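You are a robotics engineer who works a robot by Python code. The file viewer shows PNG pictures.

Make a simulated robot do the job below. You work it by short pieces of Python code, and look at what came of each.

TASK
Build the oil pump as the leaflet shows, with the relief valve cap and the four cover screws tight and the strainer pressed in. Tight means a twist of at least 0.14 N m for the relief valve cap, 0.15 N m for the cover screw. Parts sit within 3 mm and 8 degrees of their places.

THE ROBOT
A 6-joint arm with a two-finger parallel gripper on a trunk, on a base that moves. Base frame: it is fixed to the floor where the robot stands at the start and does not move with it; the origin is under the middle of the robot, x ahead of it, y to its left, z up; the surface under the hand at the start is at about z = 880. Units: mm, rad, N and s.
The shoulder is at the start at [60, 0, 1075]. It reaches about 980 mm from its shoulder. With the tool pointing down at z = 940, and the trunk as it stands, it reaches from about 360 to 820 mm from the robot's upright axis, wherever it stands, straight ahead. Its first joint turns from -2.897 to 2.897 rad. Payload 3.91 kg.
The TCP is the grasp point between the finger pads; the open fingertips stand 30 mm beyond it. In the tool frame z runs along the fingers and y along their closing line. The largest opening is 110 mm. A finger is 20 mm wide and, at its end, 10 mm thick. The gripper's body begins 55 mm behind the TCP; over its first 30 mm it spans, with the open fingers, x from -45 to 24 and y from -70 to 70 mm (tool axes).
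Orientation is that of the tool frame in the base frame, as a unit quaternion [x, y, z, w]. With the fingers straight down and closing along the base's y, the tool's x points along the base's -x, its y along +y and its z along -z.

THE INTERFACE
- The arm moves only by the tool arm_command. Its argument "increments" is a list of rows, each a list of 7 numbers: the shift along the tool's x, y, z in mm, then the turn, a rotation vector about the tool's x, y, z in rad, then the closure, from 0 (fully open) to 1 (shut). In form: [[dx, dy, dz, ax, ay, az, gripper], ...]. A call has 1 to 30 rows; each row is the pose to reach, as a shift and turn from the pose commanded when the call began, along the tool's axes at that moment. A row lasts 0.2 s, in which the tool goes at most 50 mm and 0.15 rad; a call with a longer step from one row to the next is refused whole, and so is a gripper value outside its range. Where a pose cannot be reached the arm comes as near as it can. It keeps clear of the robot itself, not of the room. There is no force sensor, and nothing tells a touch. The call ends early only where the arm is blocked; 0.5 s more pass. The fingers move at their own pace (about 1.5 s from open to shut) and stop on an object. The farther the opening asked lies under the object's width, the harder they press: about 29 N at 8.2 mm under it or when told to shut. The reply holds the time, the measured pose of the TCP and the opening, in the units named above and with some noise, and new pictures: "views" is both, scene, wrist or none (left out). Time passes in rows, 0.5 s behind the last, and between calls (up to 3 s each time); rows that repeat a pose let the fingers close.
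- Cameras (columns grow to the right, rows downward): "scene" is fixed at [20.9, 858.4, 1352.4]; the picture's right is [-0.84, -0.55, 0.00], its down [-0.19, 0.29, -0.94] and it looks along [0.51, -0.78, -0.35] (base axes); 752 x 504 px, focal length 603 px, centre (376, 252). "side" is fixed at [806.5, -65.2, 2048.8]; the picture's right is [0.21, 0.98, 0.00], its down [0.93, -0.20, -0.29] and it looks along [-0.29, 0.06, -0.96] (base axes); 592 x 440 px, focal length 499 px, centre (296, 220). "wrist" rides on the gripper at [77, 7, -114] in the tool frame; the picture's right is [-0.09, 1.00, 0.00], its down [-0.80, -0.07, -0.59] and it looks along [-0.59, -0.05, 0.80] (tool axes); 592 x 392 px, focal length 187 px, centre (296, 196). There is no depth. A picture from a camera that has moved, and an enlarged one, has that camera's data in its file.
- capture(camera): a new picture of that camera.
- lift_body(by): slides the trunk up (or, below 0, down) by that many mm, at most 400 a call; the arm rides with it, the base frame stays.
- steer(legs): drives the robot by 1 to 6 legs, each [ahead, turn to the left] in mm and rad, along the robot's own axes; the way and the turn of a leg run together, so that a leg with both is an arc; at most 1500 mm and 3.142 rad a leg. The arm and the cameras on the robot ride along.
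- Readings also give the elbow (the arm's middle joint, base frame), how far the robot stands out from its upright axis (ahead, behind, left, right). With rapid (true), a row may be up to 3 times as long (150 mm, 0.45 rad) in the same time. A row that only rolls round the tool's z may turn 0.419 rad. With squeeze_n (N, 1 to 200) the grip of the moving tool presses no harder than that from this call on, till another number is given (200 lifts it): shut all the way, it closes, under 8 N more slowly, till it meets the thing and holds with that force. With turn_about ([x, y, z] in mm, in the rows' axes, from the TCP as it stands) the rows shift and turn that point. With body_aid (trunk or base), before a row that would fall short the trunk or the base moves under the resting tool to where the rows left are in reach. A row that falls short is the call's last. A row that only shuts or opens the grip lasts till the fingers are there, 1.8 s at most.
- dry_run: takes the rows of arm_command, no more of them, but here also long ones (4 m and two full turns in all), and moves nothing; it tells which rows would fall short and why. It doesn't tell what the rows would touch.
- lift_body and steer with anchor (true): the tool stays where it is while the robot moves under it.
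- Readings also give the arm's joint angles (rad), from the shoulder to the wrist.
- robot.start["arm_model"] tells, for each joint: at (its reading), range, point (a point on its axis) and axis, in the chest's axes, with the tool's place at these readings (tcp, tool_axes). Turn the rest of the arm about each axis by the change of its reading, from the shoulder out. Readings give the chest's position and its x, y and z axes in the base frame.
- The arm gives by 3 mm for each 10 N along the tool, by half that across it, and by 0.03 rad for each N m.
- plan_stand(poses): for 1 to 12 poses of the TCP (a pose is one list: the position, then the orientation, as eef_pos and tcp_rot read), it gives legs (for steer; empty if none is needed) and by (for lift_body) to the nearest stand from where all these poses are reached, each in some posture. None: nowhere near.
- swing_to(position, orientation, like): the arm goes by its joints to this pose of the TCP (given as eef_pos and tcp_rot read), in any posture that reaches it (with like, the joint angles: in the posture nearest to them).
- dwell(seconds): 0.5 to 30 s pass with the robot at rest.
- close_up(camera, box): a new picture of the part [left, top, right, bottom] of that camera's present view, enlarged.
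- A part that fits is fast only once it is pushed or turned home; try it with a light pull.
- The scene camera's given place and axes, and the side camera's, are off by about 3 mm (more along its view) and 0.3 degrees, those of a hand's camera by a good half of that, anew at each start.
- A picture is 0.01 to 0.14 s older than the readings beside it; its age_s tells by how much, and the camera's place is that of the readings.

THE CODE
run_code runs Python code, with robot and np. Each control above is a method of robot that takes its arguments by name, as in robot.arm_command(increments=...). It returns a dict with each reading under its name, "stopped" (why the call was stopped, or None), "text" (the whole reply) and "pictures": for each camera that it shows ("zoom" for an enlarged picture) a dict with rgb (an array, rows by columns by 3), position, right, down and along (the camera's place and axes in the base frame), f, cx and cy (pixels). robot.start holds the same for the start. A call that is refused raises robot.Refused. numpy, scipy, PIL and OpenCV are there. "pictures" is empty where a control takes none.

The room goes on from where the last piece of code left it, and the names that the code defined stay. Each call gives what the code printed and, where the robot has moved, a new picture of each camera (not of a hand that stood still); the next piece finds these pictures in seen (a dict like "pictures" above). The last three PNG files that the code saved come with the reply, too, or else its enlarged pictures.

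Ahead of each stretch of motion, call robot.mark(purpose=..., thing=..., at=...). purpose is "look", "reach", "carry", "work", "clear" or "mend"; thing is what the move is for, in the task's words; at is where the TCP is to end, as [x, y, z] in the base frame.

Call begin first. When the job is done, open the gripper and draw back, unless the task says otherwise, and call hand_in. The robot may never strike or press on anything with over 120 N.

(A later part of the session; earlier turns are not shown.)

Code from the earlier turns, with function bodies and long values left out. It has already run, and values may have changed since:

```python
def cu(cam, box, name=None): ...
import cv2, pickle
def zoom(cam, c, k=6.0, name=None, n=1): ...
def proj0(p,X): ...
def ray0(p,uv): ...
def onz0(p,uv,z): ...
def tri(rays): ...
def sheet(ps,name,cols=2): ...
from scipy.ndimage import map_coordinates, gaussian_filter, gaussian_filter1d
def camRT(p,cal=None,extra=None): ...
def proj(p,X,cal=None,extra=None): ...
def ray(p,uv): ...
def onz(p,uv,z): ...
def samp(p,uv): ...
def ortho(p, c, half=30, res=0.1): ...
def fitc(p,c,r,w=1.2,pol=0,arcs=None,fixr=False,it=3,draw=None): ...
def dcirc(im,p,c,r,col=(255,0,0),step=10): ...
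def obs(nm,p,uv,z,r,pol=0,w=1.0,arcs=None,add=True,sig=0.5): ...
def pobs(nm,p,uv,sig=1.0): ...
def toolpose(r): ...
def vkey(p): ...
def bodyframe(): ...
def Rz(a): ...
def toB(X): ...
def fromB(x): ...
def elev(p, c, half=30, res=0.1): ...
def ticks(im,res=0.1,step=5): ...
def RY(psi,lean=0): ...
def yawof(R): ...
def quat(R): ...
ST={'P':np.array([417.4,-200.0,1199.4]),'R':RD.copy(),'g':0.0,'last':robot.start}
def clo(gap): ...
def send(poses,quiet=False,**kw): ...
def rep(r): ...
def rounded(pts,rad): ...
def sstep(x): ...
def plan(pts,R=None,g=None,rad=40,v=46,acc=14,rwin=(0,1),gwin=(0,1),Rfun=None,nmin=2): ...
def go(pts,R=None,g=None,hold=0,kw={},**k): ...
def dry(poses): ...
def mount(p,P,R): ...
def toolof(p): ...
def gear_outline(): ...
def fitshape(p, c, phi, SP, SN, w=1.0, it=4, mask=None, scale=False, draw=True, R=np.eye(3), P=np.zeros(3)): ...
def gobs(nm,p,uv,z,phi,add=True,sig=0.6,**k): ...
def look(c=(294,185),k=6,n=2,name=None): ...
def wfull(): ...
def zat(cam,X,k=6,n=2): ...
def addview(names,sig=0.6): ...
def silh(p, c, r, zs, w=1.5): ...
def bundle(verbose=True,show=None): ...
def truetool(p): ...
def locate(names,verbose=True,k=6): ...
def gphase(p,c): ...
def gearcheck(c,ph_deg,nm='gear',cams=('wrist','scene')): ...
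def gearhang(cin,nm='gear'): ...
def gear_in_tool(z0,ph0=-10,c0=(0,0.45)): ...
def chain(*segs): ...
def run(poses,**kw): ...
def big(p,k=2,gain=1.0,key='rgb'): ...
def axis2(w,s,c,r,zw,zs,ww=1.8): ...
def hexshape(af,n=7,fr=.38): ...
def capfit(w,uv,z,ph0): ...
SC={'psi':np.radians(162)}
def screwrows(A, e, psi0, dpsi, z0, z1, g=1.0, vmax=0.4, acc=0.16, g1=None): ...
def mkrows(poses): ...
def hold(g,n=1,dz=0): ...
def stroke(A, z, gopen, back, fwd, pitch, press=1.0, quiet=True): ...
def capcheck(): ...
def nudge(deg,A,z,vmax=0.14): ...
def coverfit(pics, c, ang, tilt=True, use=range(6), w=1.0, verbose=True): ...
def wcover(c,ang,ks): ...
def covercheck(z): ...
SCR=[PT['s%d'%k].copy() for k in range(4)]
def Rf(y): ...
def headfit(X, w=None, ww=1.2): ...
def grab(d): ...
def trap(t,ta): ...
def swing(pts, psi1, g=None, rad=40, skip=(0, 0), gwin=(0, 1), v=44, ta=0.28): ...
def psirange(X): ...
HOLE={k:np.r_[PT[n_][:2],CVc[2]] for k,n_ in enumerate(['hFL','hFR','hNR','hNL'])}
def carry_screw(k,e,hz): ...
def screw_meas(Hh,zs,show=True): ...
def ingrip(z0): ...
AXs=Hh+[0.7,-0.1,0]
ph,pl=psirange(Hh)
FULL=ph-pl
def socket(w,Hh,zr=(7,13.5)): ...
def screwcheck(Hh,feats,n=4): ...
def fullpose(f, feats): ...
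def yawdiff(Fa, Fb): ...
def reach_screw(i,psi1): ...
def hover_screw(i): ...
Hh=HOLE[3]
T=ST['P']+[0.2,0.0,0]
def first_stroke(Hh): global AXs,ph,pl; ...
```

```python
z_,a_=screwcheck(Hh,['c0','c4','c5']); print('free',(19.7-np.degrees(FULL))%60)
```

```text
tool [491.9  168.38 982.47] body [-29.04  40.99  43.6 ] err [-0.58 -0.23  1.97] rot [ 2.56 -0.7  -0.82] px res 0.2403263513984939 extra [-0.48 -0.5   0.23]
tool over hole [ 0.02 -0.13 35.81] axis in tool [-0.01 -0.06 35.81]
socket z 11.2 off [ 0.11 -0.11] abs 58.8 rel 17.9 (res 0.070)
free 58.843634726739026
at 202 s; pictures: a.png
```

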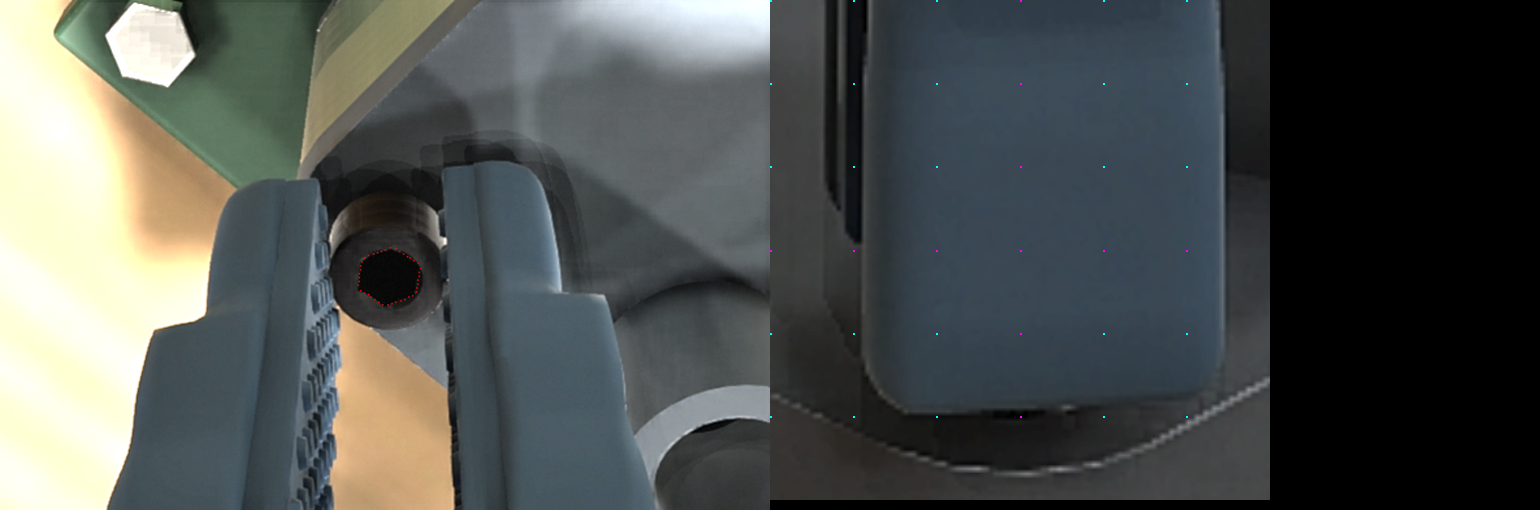

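```python
def rundown():
    stroke(AXs,980.8,clo(20),FULL,FULL,1.25,press=0.4)
    stroke(AXs,979.7,clo(20),FULL,FULL,1.25,press=0.4)
    stroke(AXs,978.7,clo(20),FULL,FULL,1.25,press=0.3)
    return stroke(AXs,977.9,clo(20),FULL,np.radians(205),0.6,press=0.2,quiet=False)
r=rundown()
```

```text
t 237.9 P [493.3 168.4 975.6] err [ 0.82 -0.21 -1.76] rot err mrad [ 3.11 -4.72  1.32] gap 12.0 J7 0.775 chest z 1076.3
at 238 s; pictures: scene, wrist, side
```

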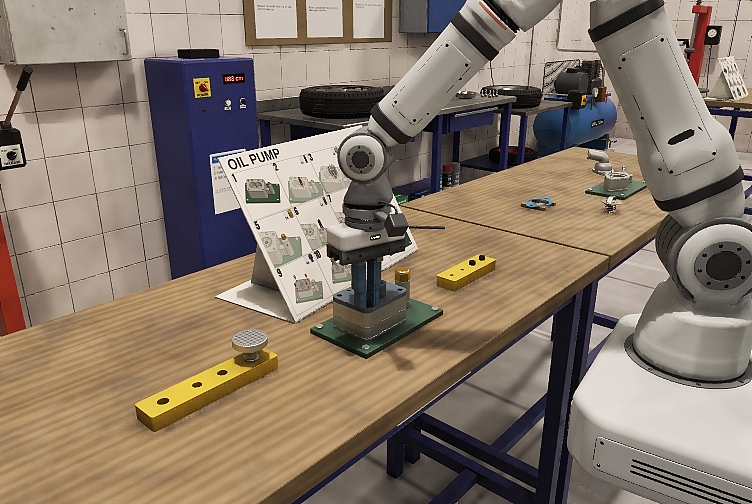

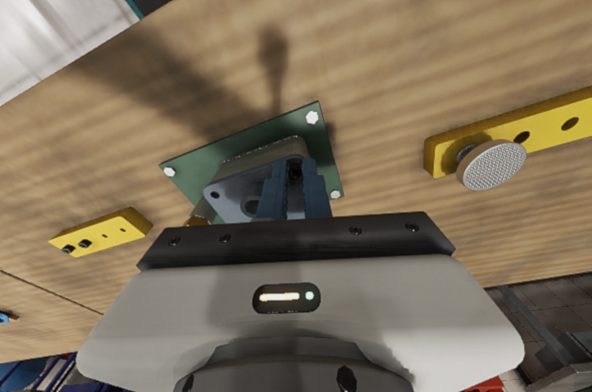

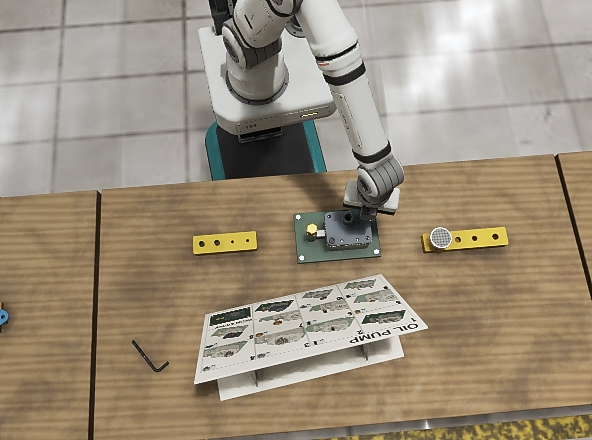

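```python
z_,a_=screwcheck(Hh,['c0','c4','c5','c2']); print('free',(19.7-4*np.degrees(FULL)-205)%60); F2=wfull()
```

```text
c0 bad fit 2.8687963454113925 0.2538627033975691
c4 bad fit 3.1735113485091455 0.4229508925954166
c5 bad fit 4.234601386557383 0.45723602337148384
tool [491.77 168.93 978.35] body [-29.24  41.52  39.48] err [-0.71  0.32  0.99] rot [ 1.42 -4.33  5.13] px res 0.03738459339331257 extra [ 0.33 -0.33  0.4 ]
tool over hole [-0.11  0.42 31.68] axis in tool [-0.16 -0.44 31.68]
socket z 7.8 off [0.15 0.41] abs 21.9 rel 44.9 (res 0.045)
free 31.274538906956195
at 238 s; pictures: a.png
```

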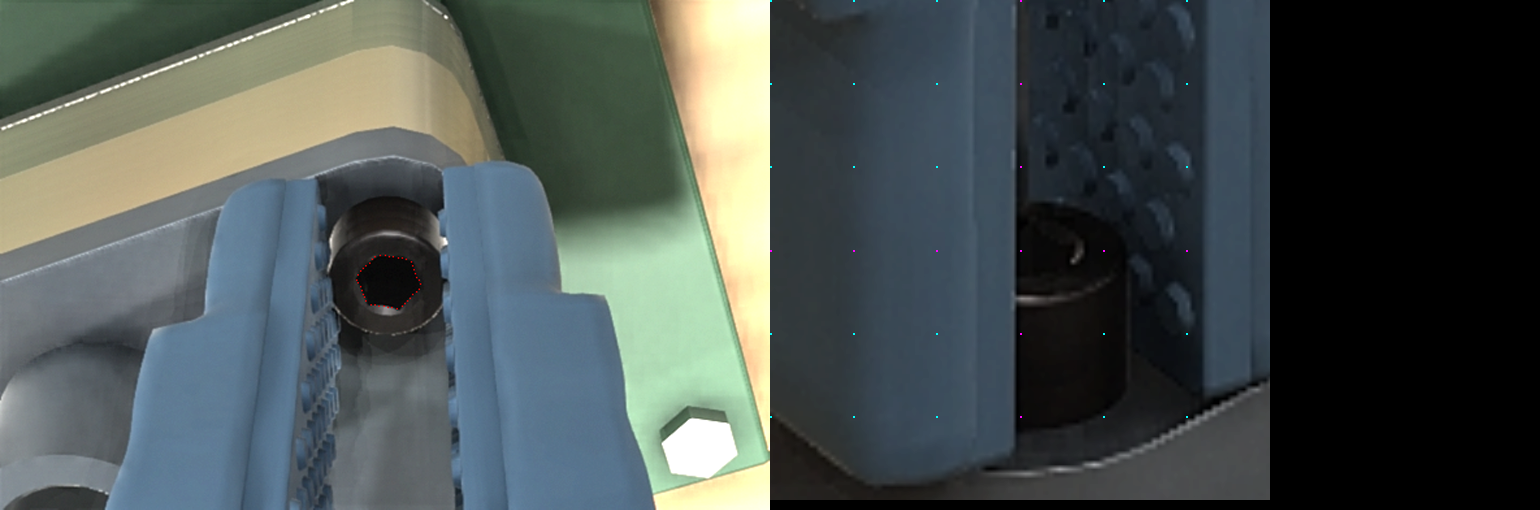

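```python
r=robot.dwell(seconds=0.5); rep(r); F2b=wfull(); yawdiff(F2,F2b)
robot.mark(purpose='clear',thing='cover screw',at=(ST['P']+[0,0,30]).tolist())
r=send([(ST['P'],ST['R'],clo(22))]*2); F3=wfull(); yawdiff(F2b,F3); yawdiff(F2,F3)
```

```text
t 238.4 P [493.3 168.4 975.6] err [ 0.82 -0.21 -1.76] rot err mrad [ 3.11 -4.72  1.32] gap 12.0 J7 0.775 chest z 1076.3
n 161 shift [0.1  0.05 0.07] turn mrad [ 0.49  0.92 -0.58] med px 0.20479822978279572
t 239.2 P [492.2 167.1 976.5] err [-0.28 -1.51 -0.86] rot err mrad [ 3.11 -4.72  1.32] gap 21.7 J7 0.775 chest z 1076.3
n 154 shift [-1.34  0.05 -0.39] turn mrad [-2.91 -2.39  0.03] med px 0.4905737997711128
n 162 shift [-1.15 -0.12 -0.39] turn mrad [-1.87 -1.28 -0.88] med px 0.23599610436599505
at 239 s; pictures: scene, wrist, side
```

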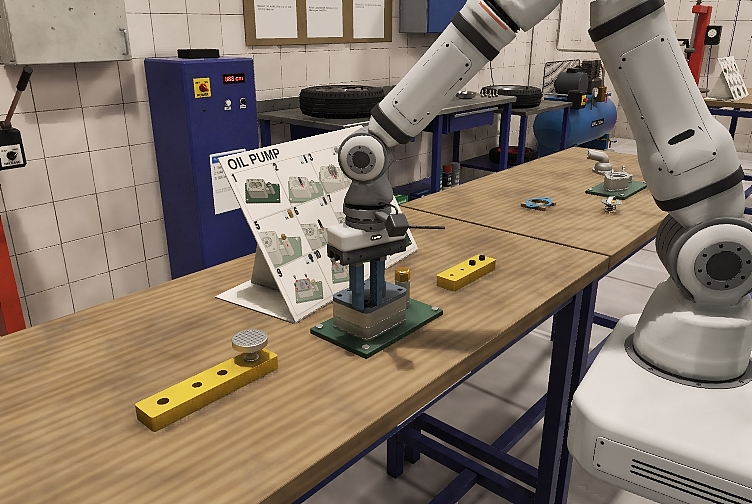

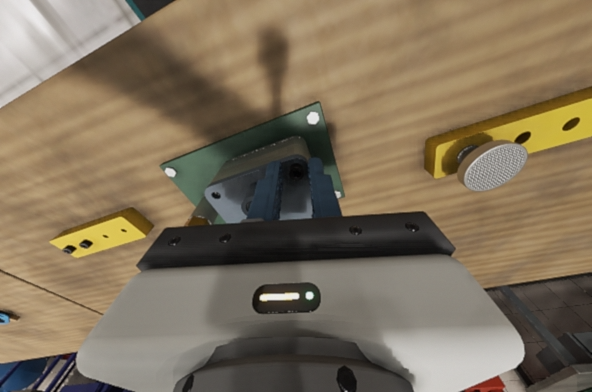

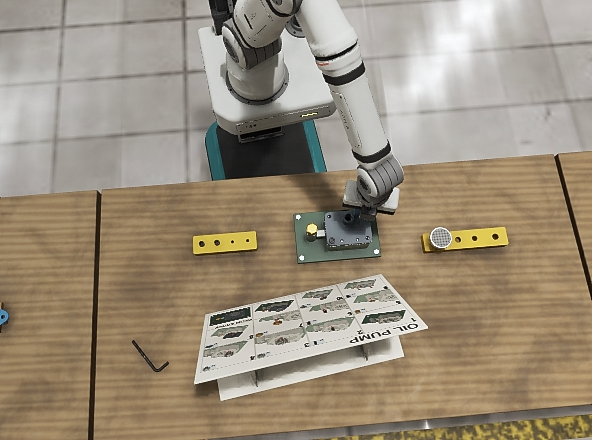

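```python
def normg(F):
    g_=np.log(cv2.cvtColor(F['rgb'],cv2.COLOR_RGB2GRAY).astype(float)+5); g_=gaussian_filter(g_,0.7); g_=g_-gaussian_filter(g_,5)
    return np.repeat(np.clip(128+g_*220,0,255).astype(np.uint8)[...,None],3,2)
def yd(Fa,Fb): return yawdiff(dict(Fa,rgb=normg(Fa)),dict(Fb,rgb=normg(Fb)))
yd(F2,F2b); yd(F2b,F3); yd(F2,F3)
sheet([F2['rgb'],F2b['rgb'],F3['rgb'],np.clip(128+4*(normg(F2).astype(int)-normg(F2b)),0,255).astype(np.uint8)],'a.png')
```

```text
n 170 shift [0.1  0.04 0.13] turn mrad [-0.01  0.91 -0.59] med px 0.08428730833776399
n 163 shift [-1.38 -0.13 -0.5 ] turn mrad [-2.14 -2.69 -0.08] med px 0.18885209855301355
n 170 shift [-1.03 -0.05 -0.32] turn mrad [-1.99 -0.69 -1.14] med px 0.21308255892461148
at 239 s; pictures: a.png
```

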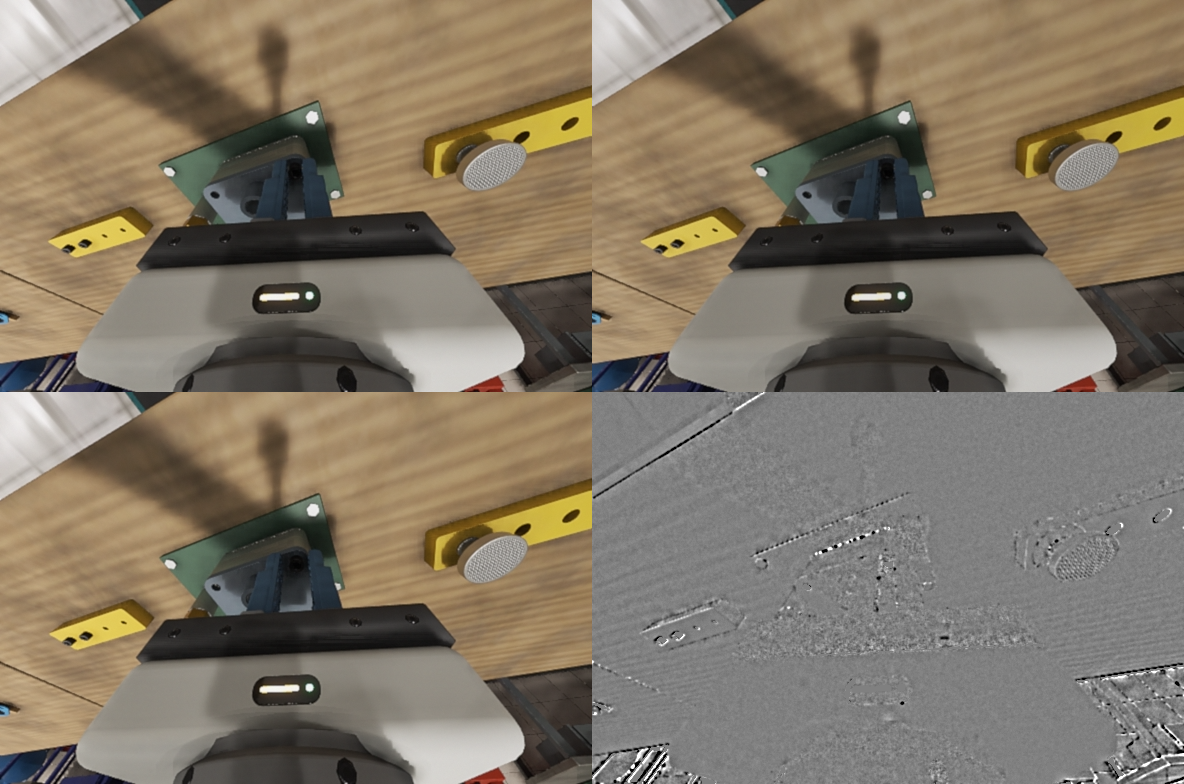

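```python
r=reach_screw(2,np.radians(70))
```

```text
15
t 242.5 P [ 473.2 -178.5  948.7] err [-0.18  1.38 -0.44] rot err mrad [3.28 2.29 0.87] gap 21.7 J7 -1.632 chest z 1076.3
at 243 s; pictures: scene, wrist, side
```

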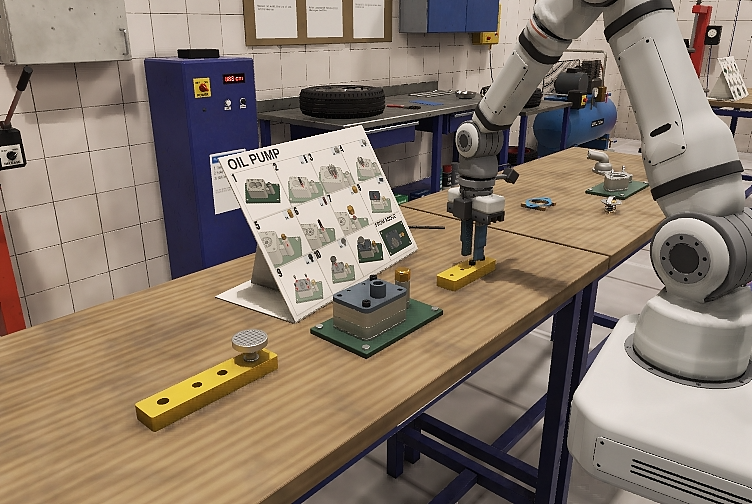

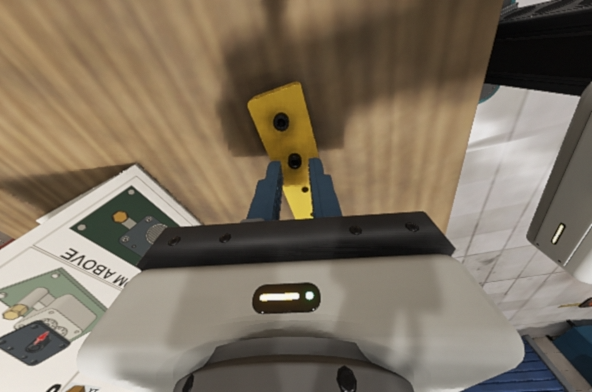

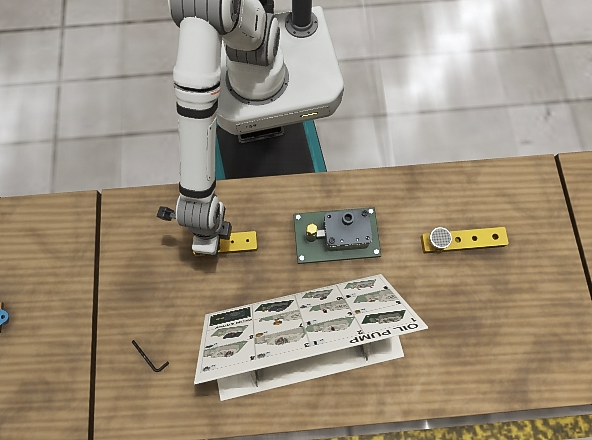

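```python
e=hover_screw(2)
```

```text
head [ 472.83 -181.46  910.64] r 6.38 res 0.010 in tool [ 2.51 -0.47 37.4 ]
reading [ 473.33 -179.05  948.54] cmd [ 473.38 -179.88  949.14]
at 243 s; pictures: b.png
```

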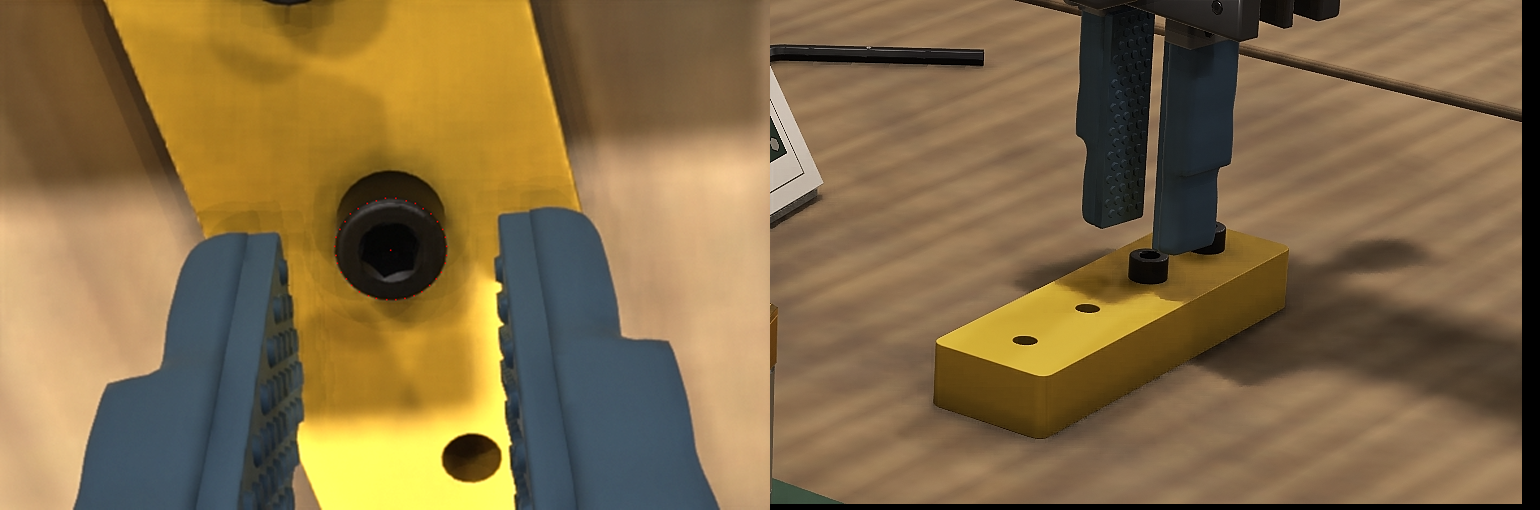

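```python
r=grab([1.8,-0.3,15.2])
```

```text
t 244.5 P [ 472.4 -180.5  931.8] err [-0.65  1.18 -2.14] rot err mrad [ 3.28  2.29 -1.92] gap 12.0 J7 -1.637 chest z 1076.3
at 245 s; pictures: scene, wrist, side
```

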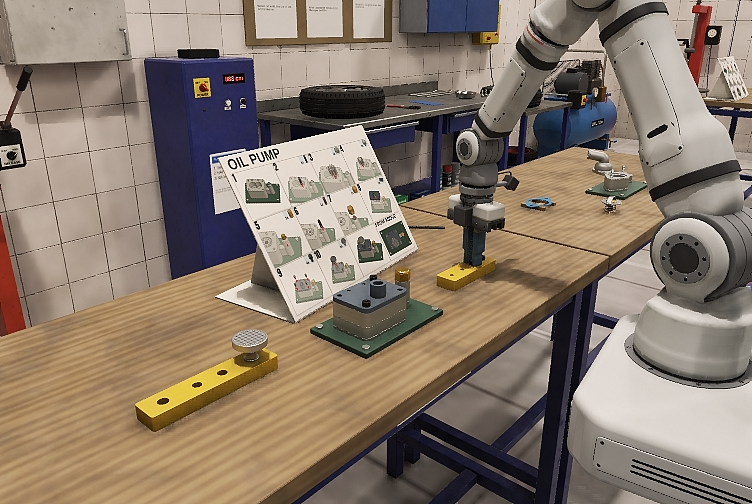

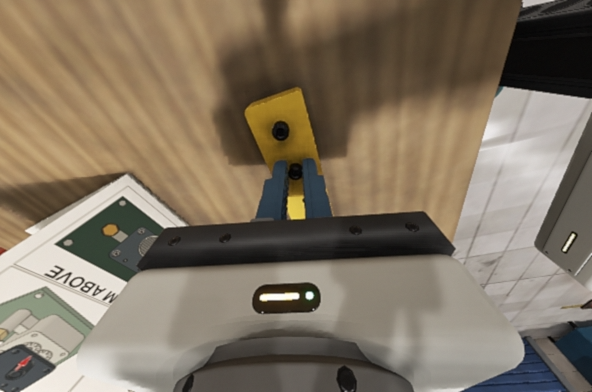

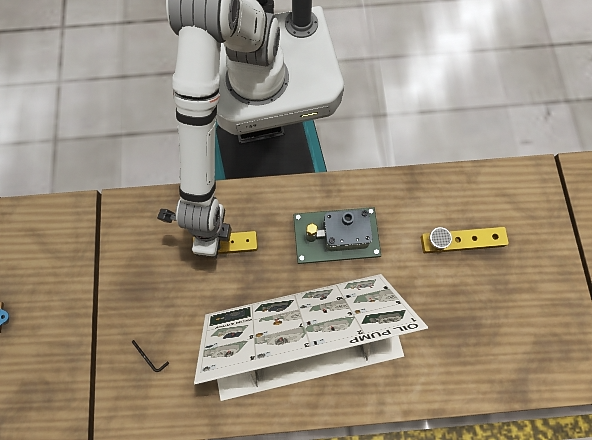

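```python
e,w=ingrip(23.4); s=zat('scene',SCR[2]); print(truetool(w)[0])
sheet([big(w,1.3,1.5,'dr'),elev(s,SCR[2],25)],'b.png')
```

```text
head in tool [-0.5  -0.01 23.4 ] 0.02852745339767626
[ 472.25 -182.03  932.84]
at 245 s; pictures: b.png
```

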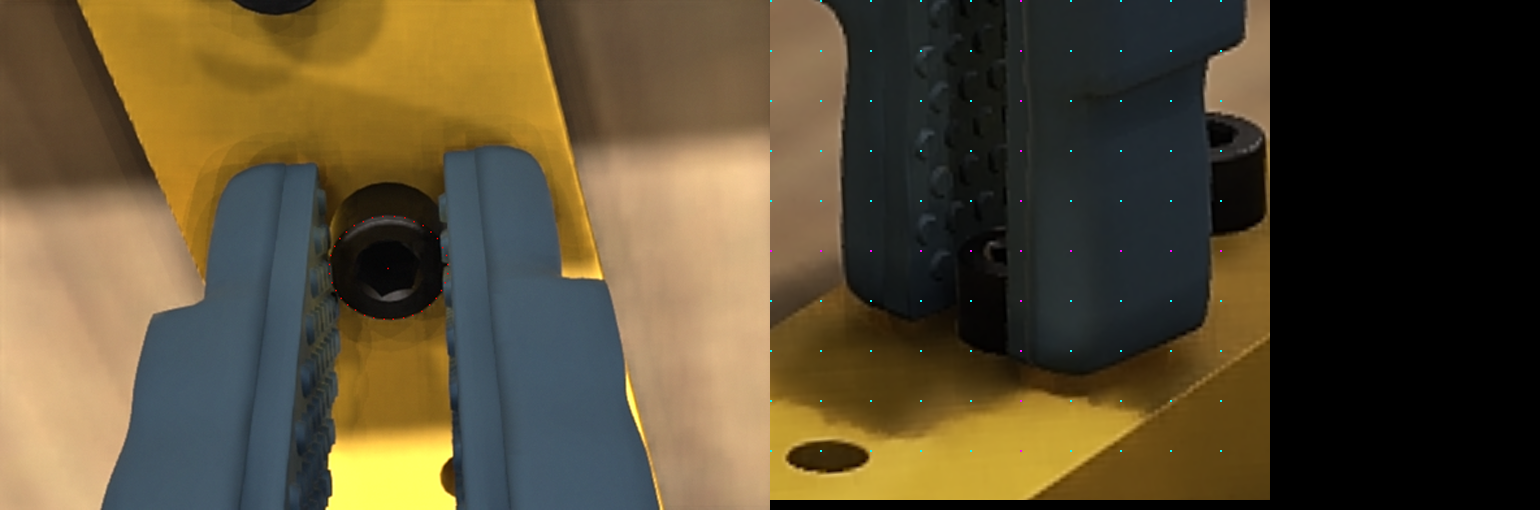

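```python
Hh=HOLE[0]; r=carry_screw(0,e,51)
```

```text
18
t 248.6 P [548.8 161.4 996.3] err [-1.7   0.47 -1.36] rot err mrad [ 1.93 -6.02  0.35] gap 12.0 J7 -2.798 chest z 1076.3
at 249 s; pictures: scene, wrist, side
```

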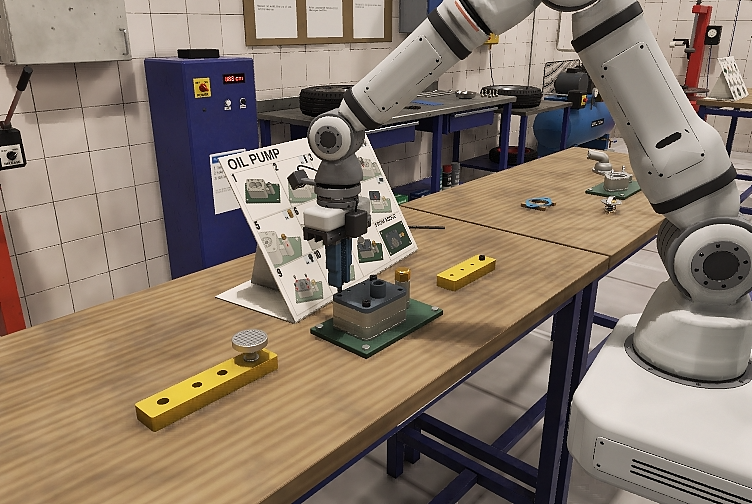

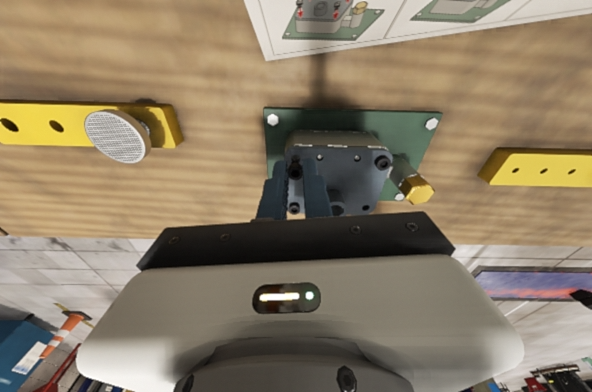

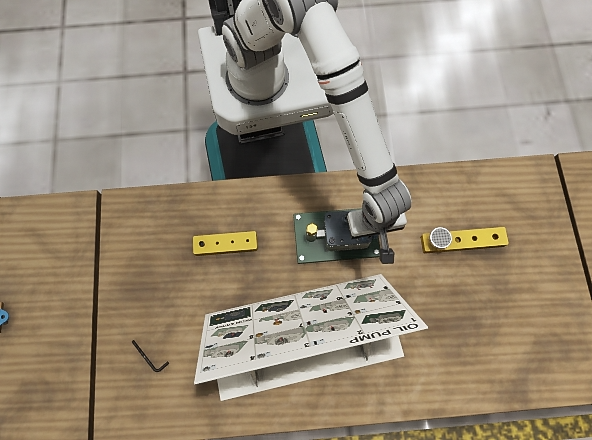

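```python
P,R=locate(['c2','c4','c5'])
X,e2=screw_meas(Hh,P[2]-np.array([42,40.5,39])); print('by tool',P+R@np.array([e[0],e[1],45])-Hh)
```

```text
tool [549.14 161.01 998.09] body [28.67 41.44 59.22] err [-1.37  0.08  0.43] rot [-1.19 -6.41  2.75] px res 0.279067496997186 extra [-0.96 -0.41  0.19]
[956.09   0.64   3.86 957.59   0.65   3.87 959.09   0.65   3.85]
head top [-1.02  0.41 27.38] in tool [-1.01 -0.06 24.05] res 0.0013131635845589074
by tool [-0.38  0.32  6.42]
at 249 s; pictures: a.png
```

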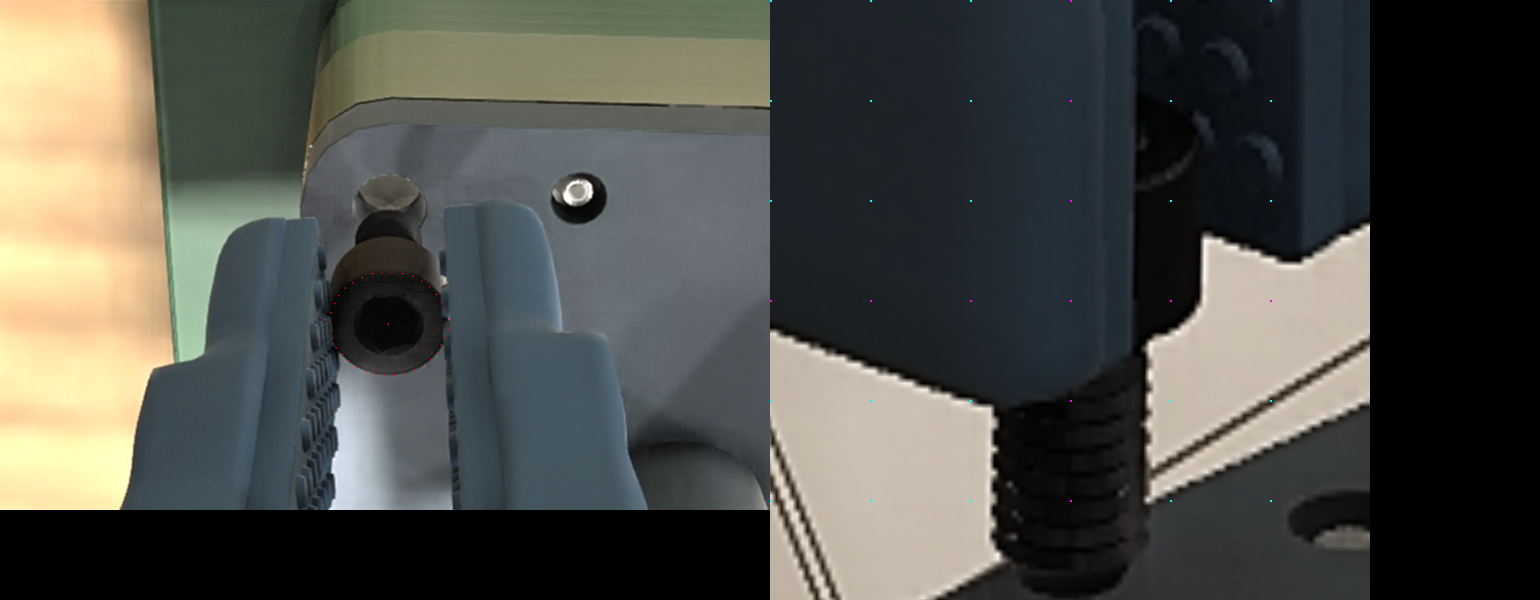

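```python
T=ST['P']+[0.6,-0.35,0]; T[2]=981.9
r=go([T+[0,0,12],T],rad=1,v=4,acc=2.5)
```

```text
t 250.0 P [550.3 160.1 980.9] err [-0.8  -0.48 -1.  ] rot err mrad [ 1.93 -6.02  0.35] gap 12.0 J7 -2.798 chest z 1076.4
at 250 s; pictures: scene, wrist, side
```

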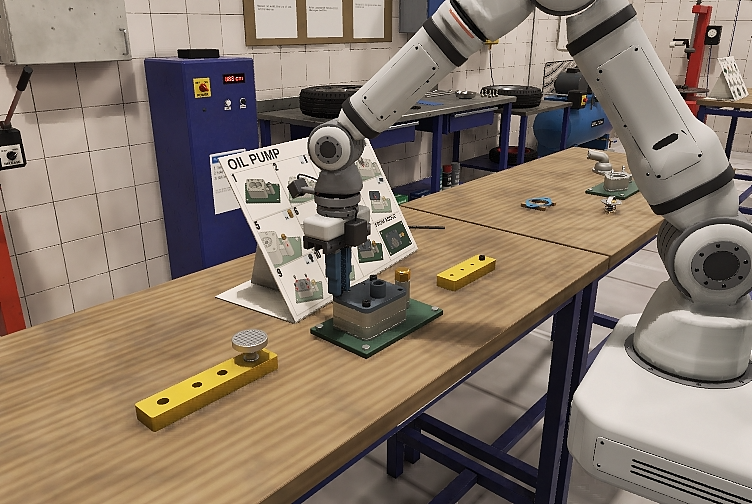

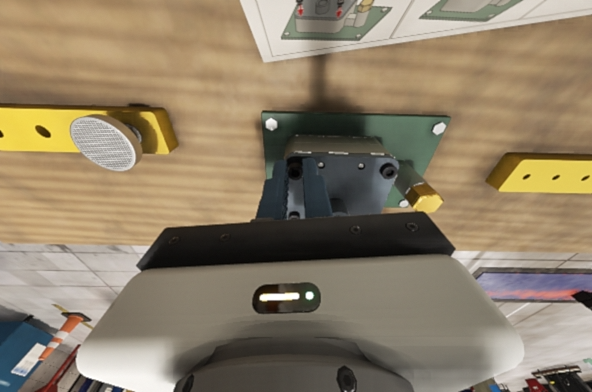

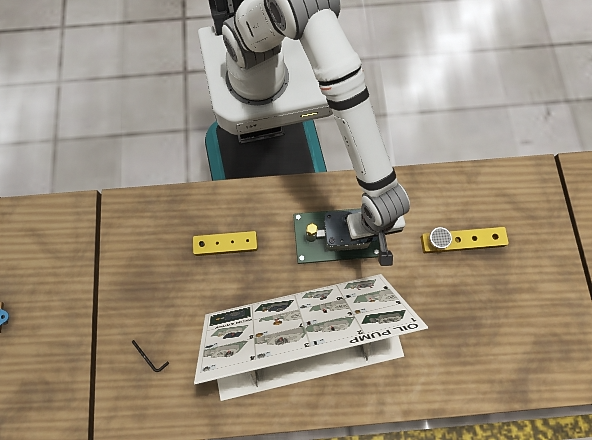

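```python
z_,a0_=screwcheck(Hh,['c2','c4','c5'])
```

```text
c2 bad fit 5.106546448980417 0.47596694021397834
tool [549.96 160.78 983.33] body [29.52 41.32 44.46] err [-1.15  0.2   1.43] rot [-0.73 -6.77  0.91] px res 0.2894711611386356 extra [0.8  0.86 0.45]
tool over hole [ 0.65  0.13 36.66] axis in tool [-0.9   0.12 36.66]
socket z 12.0 off [0.04 0.08] abs 12.8 rel 14.1 (res 0.056)
at 250 s; pictures: a.png
```

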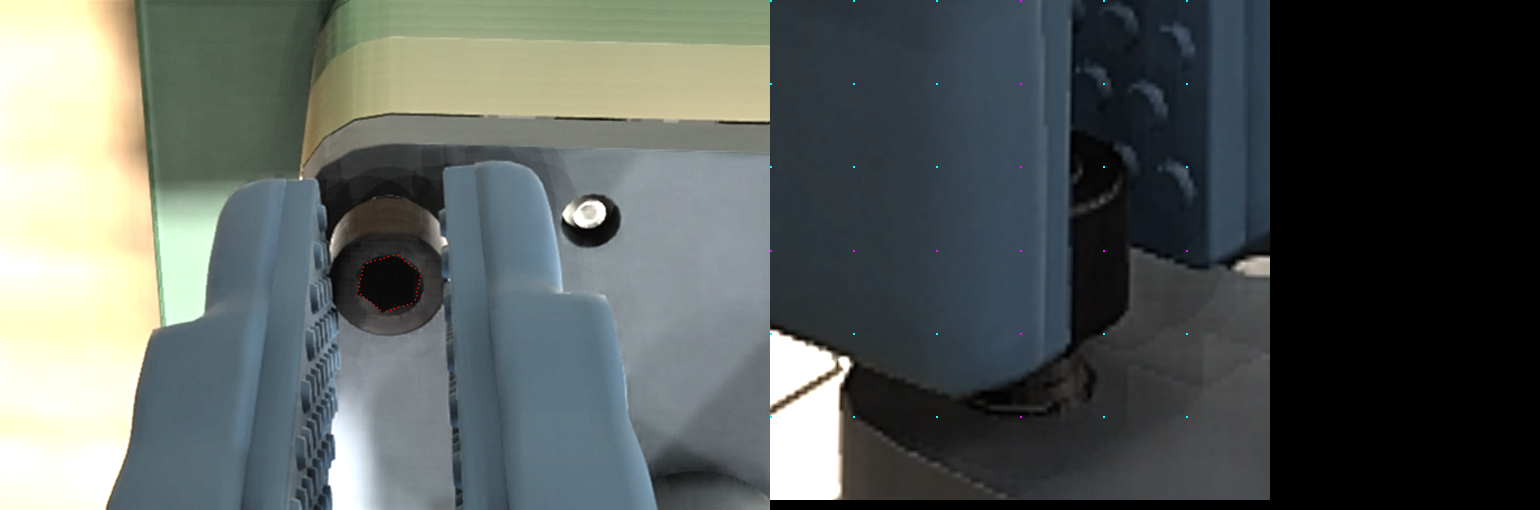

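```python
import inspect
first_stroke(Hh)
print(screwcheck(Hh,['c2','c4','c5']))
```

```text
t 253.8 P [550.2 161.3 981.5] err [0.29 0.54 0.7 ] rot err mrad [ 6.97 -1.84 -3.32] gap 11.8 J7 2.794 chest z 1076.3
c2 bad fit 4.3285269427446 0.4731488697759465
c4 bad fit 4.1547283592648805 0.3588967295875778
tool [549.82 160.48 981.72] body [29.42 41.   42.85] err [-0.09 -0.28  0.92] rot [ 6.78 -1.09  0.52] px res 0.015452657387527324 extra [-0.28  0.1   0.07]
tool over hole [ 0.51 -0.18 35.05] axis in tool [-0.47 -0.29 35.05]
socket z 11.0 off [ 0.24 -0.24] abs 52.8 rel 15.0 (res 0.060)
(np.float64(11.000000000000004), np.float64(52.827680891105395))
at 254 s; pictures: scene, wrist, side, a.png
```

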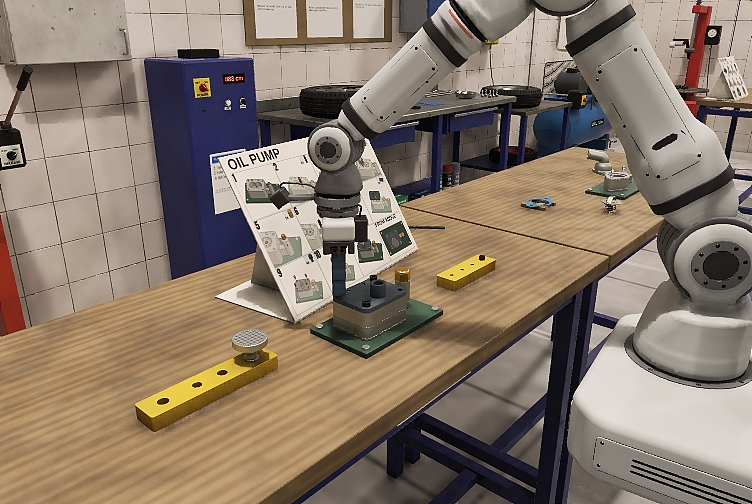

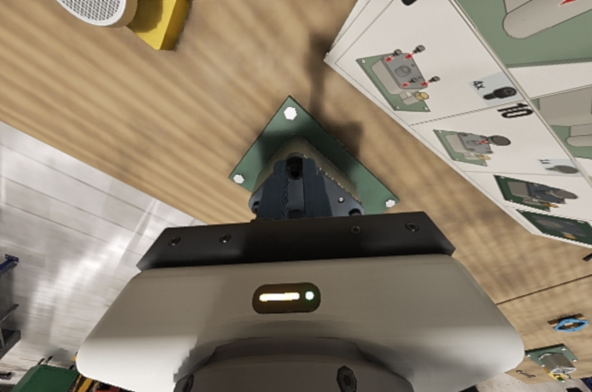

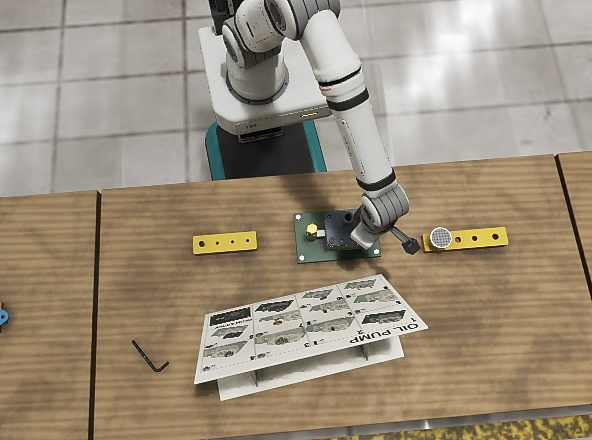

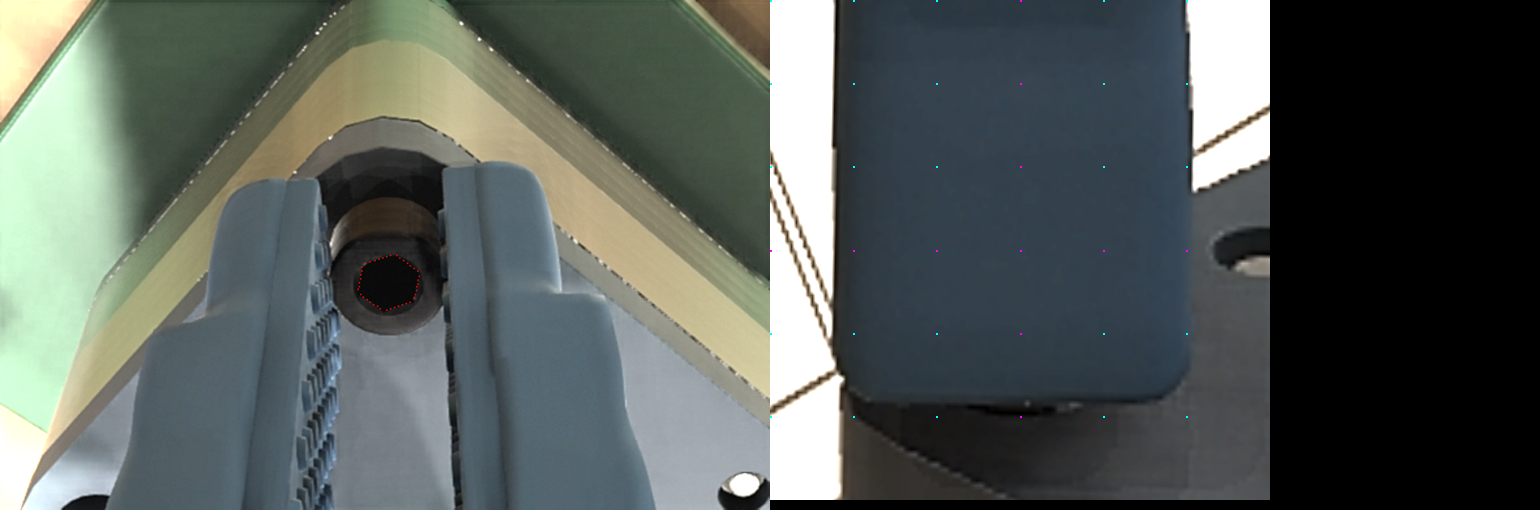

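```python
stroke(AXs,980.8,clo(20),FULL,FULL,1.25,press=0.4)
stroke(AXs,979.7,clo(20),FULL,FULL,1.25,press=0.4)
stroke(AXs,978.7,clo(20),FULL,FULL,1.25,press=0.3)
# last stroke: wind back, close, turn, slowing into the seat
z=977.9; P=ST['P'].copy(); P[2]=z
rows=[(P,ST['R'],clo(20))]*2+screwrows(AXs,(0,0),SC['psi'],FULL,z,z,clo(20)); rows+=[rows[-1][:2]+(1.0,)]*2
send(rows,quiet=True); SC['psi']+=FULL
degs=np.cumsum([8,16,22,22,22,21,17,13,9,7,5,4,3,2.5,2,1.5,1,1,1]); print(degs)
rows=[(np.array([AXs[0],AXs[1],z-0.1-0.6*min(d/157,1)]),RY(SC['psi']-np.radians(d)),1.0) for d in degs]
r=send(rows); SC['psi']-=np.radians(degs[-1])
print(screwcheck(Hh,['c2','c4','c5']))
F2=wfull()
```

```text
[  8.   24.   46.   68.   90.  111.  128.  141.  150.  157.  162.  166.  169.  171.5 173.5 175.  176.  177.  178. ]
t 290.8 P [549.1 161.3 977. ] err [-0.81  0.54 -0.2 ] rot err mrad [ 2.01 -1.99  1.44] gap 11.6 J7 0.302 chest z 1076.4
tool [549.63 160.77 977.89] body [29.2  41.27 39.02] err [-0.27  0.01  0.69] rot [ 3.62 -2.11  5.44] px res 0.29769828761948247 extra [-0.1   0.12  0.85]
tool over hole [ 0.33  0.11 31.22] axis in tool [ 0.4  -0.22 31.22]
socket z 7.8 off [-0.03  0.14] abs 22.1 rel 21.2 (res 0.035)
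(np.float64(7.800000000000001), np.float64(22.135527402195812))
at 291 s; pictures: scene, wrist, side, a.png
```

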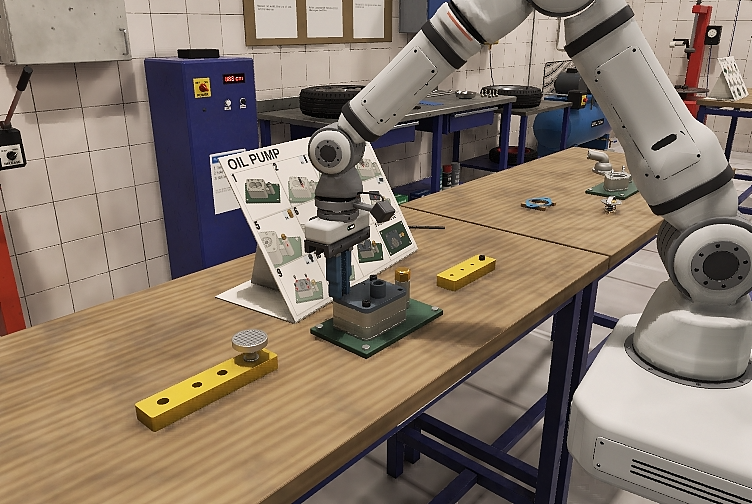

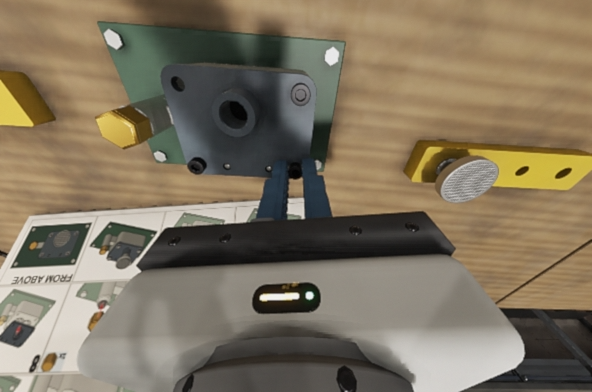

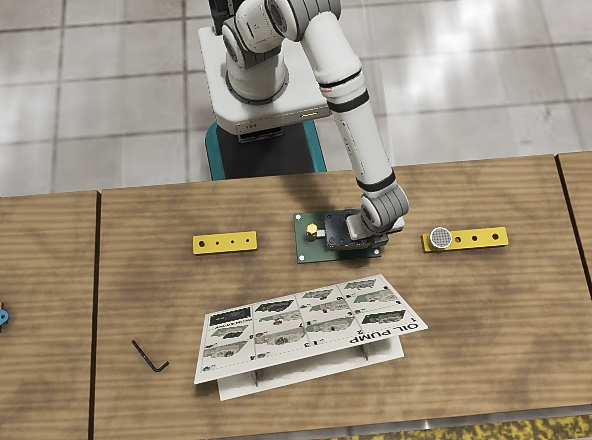

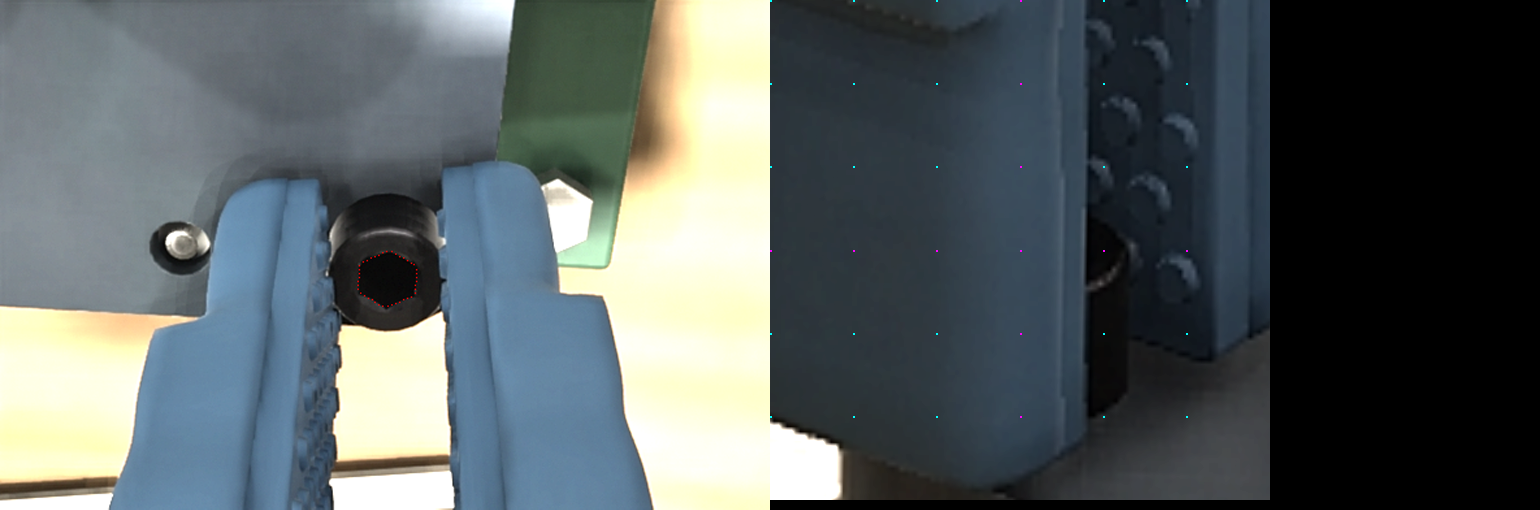

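```python
print(ST['last']['joint angles'],ST['last']['tcp_rot'])
degs=np.cumsum([1.5,2,2,2,1.5,1,1,0.5,0.5]); P=ST['P'].copy()
r=send([(P,RY(SC['psi']-np.radians(d)),1.0) for d in degs]); SC['psi']-=np.radians(degs[-1])
print(screwcheck(Hh,['c2','c4','c5']))
F2=wfull(); print(r['joint angles'],r['tcp_rot'])
```

```text
[-0.316, 0.489, 0.0, 1.845, 0.002, 0.803, 0.302] [-0.006, 1.0, 0.001, 0.001]
t 292.8 P [549.3 161.  976.7] err [-0.61  0.24 -0.5 ] rot err mrad [ 1.99 -0.2   0.54] gap 11.6 J7 0.513 chest z 1076.3
tool [548.97 160.95 977.89] body [28.51 41.36 39.03] err [-0.94  0.19  0.69] rot [ 2.46 -0.08  4.38] px res 0.36273521722591795 extra [0.33 0.32 1.24]
tool over hole [-0.34  0.29 31.23] axis in tool [-0.4  -0.3  31.23]
socket z 7.6 off [0.1  0.24] abs 21.5 rel 32.7 (res 0.052)
(np.float64(7.6000000000000005), np.float64(21.537252524012345))
[-0.316, 0.489, 0.0, 1.845, 0.002, 0.806, 0.513] [0.099, 0.995, 0.001, 0.0]
at 293 s; pictures: scene, wrist, side, a.png
```

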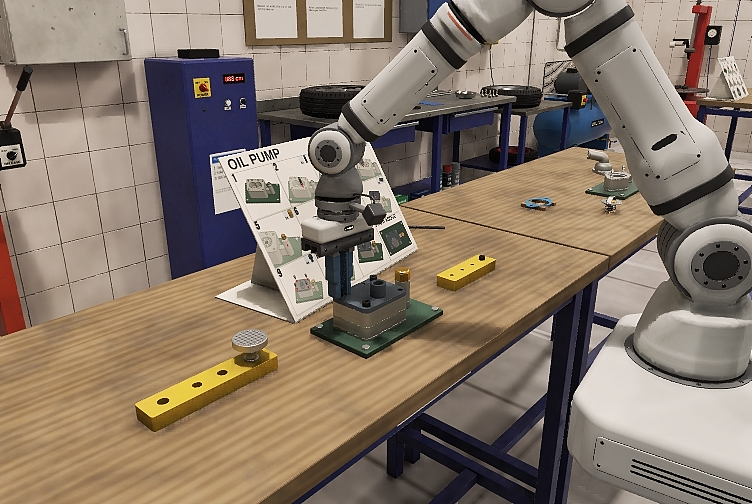

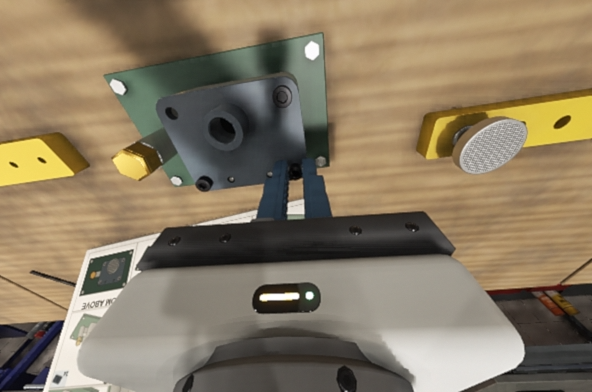

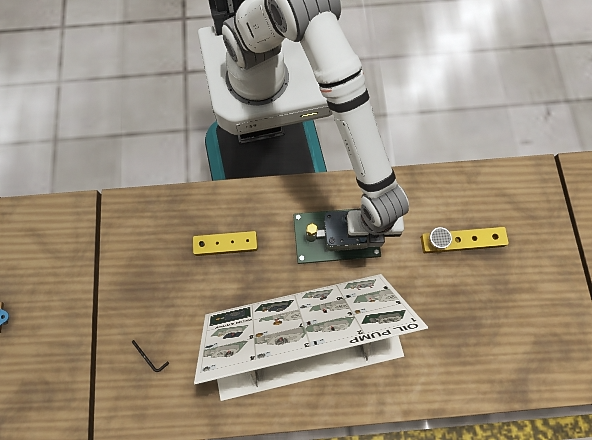

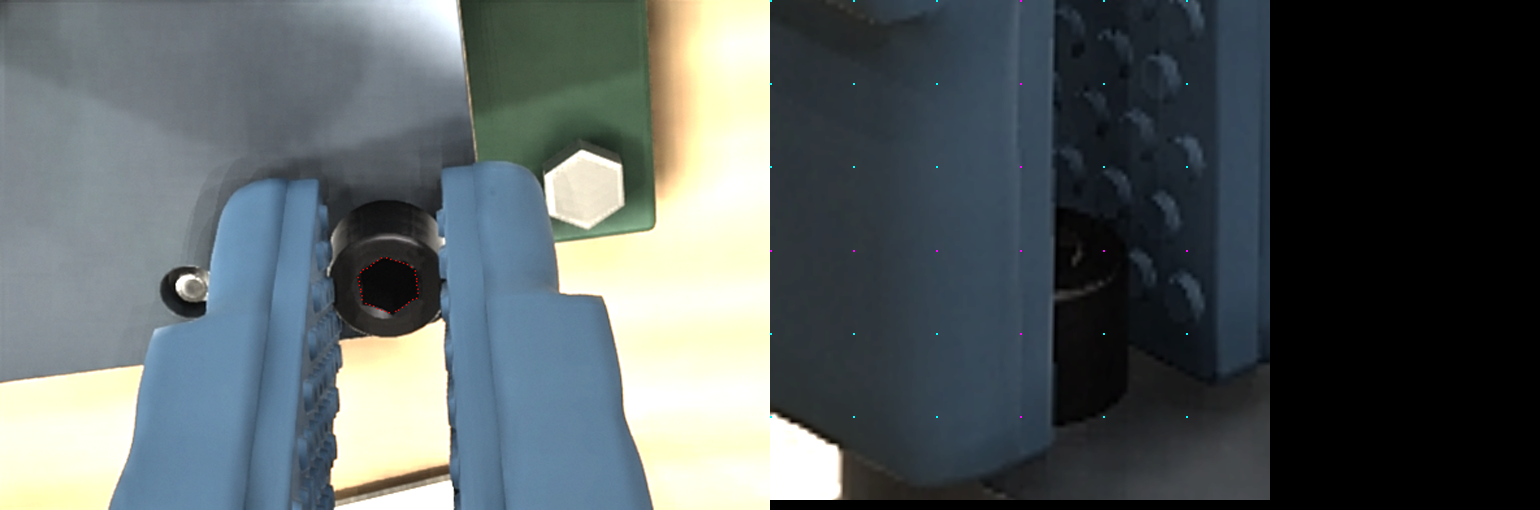

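```python
robot.mark(purpose='clear',thing='cover screw',at=[float(x) for x in ST['P']])
Fa=[wfull() for _ in range(2)]
r=send([(ST['P'].copy(),ST['R'],clo(22))]*2)
Fb=[wfull() for _ in range(2)]
print(r['joint angles'],r['tcp_rot'])
for a in Fa+[F2]:
    for b in Fb: yd(a,b)
print(screwcheck(Hh,['c2','c4','c5']))
```

```text
t 293.5 P [549.5 161.  976.4] err [-0.41  0.24 -0.8 ] rot err mrad [ 1.99 -0.2  -1.45] gap 21.5 J7 0.513 chest z 1076.3
[-0.316, 0.49, 0.0, 1.845, 0.002, 0.806, 0.513] [0.1, 0.995, 0.001, 0.0]
n 213 shift [ 0.24  0.1  -0.27] turn mrad [ 0.26  0.51 -1.08] med px 0.10991907582098293
n 213 shift [ 0.24  0.1  -0.27] turn mrad [ 0.22  0.49 -1.1 ] med px 0.1116982797585706
n 209 shift [ 0.2   0.09 -0.28] turn mrad [ 0.24  0.3  -1.07] med px 0.11313124865358759
n 209 shift [ 0.21  0.09 -0.28] turn mrad [ 0.23  0.32 -1.08] med px 0.10459661245613461
n 210 shift [ 0.24  0.08 -0.27] turn mrad [ 0.32  0.46 -1.05] med px 0.10465120180168697
n 210 shift [ 0.24  0.09 -0.27] turn mrad [ 0.29  0.47 -1.08] med px 0.10270708670140039
c4 bad fit 3.3595924017199192 0.2628510173947758
tool [549.22 160.82 977.56] body [28.78 41.26 38.69] err [-0.69  0.06  0.36] rot [ 3.09 -0.01  2.04] px res 0.43809008780561953 extra [0.34 0.19 1.23]
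tool over hole [-0.09  0.16 30.9 ] axis in tool [-0.13 -0.24 30.89]
socket z 7.8 off [0.05 0.1 ] abs 21.4 rel 32.6 (res 0.032)
(np.float64(7.800000000000001), np.float64(21.36700793283701))
at 294 s; pictures: scene, wrist, side, a.png
```

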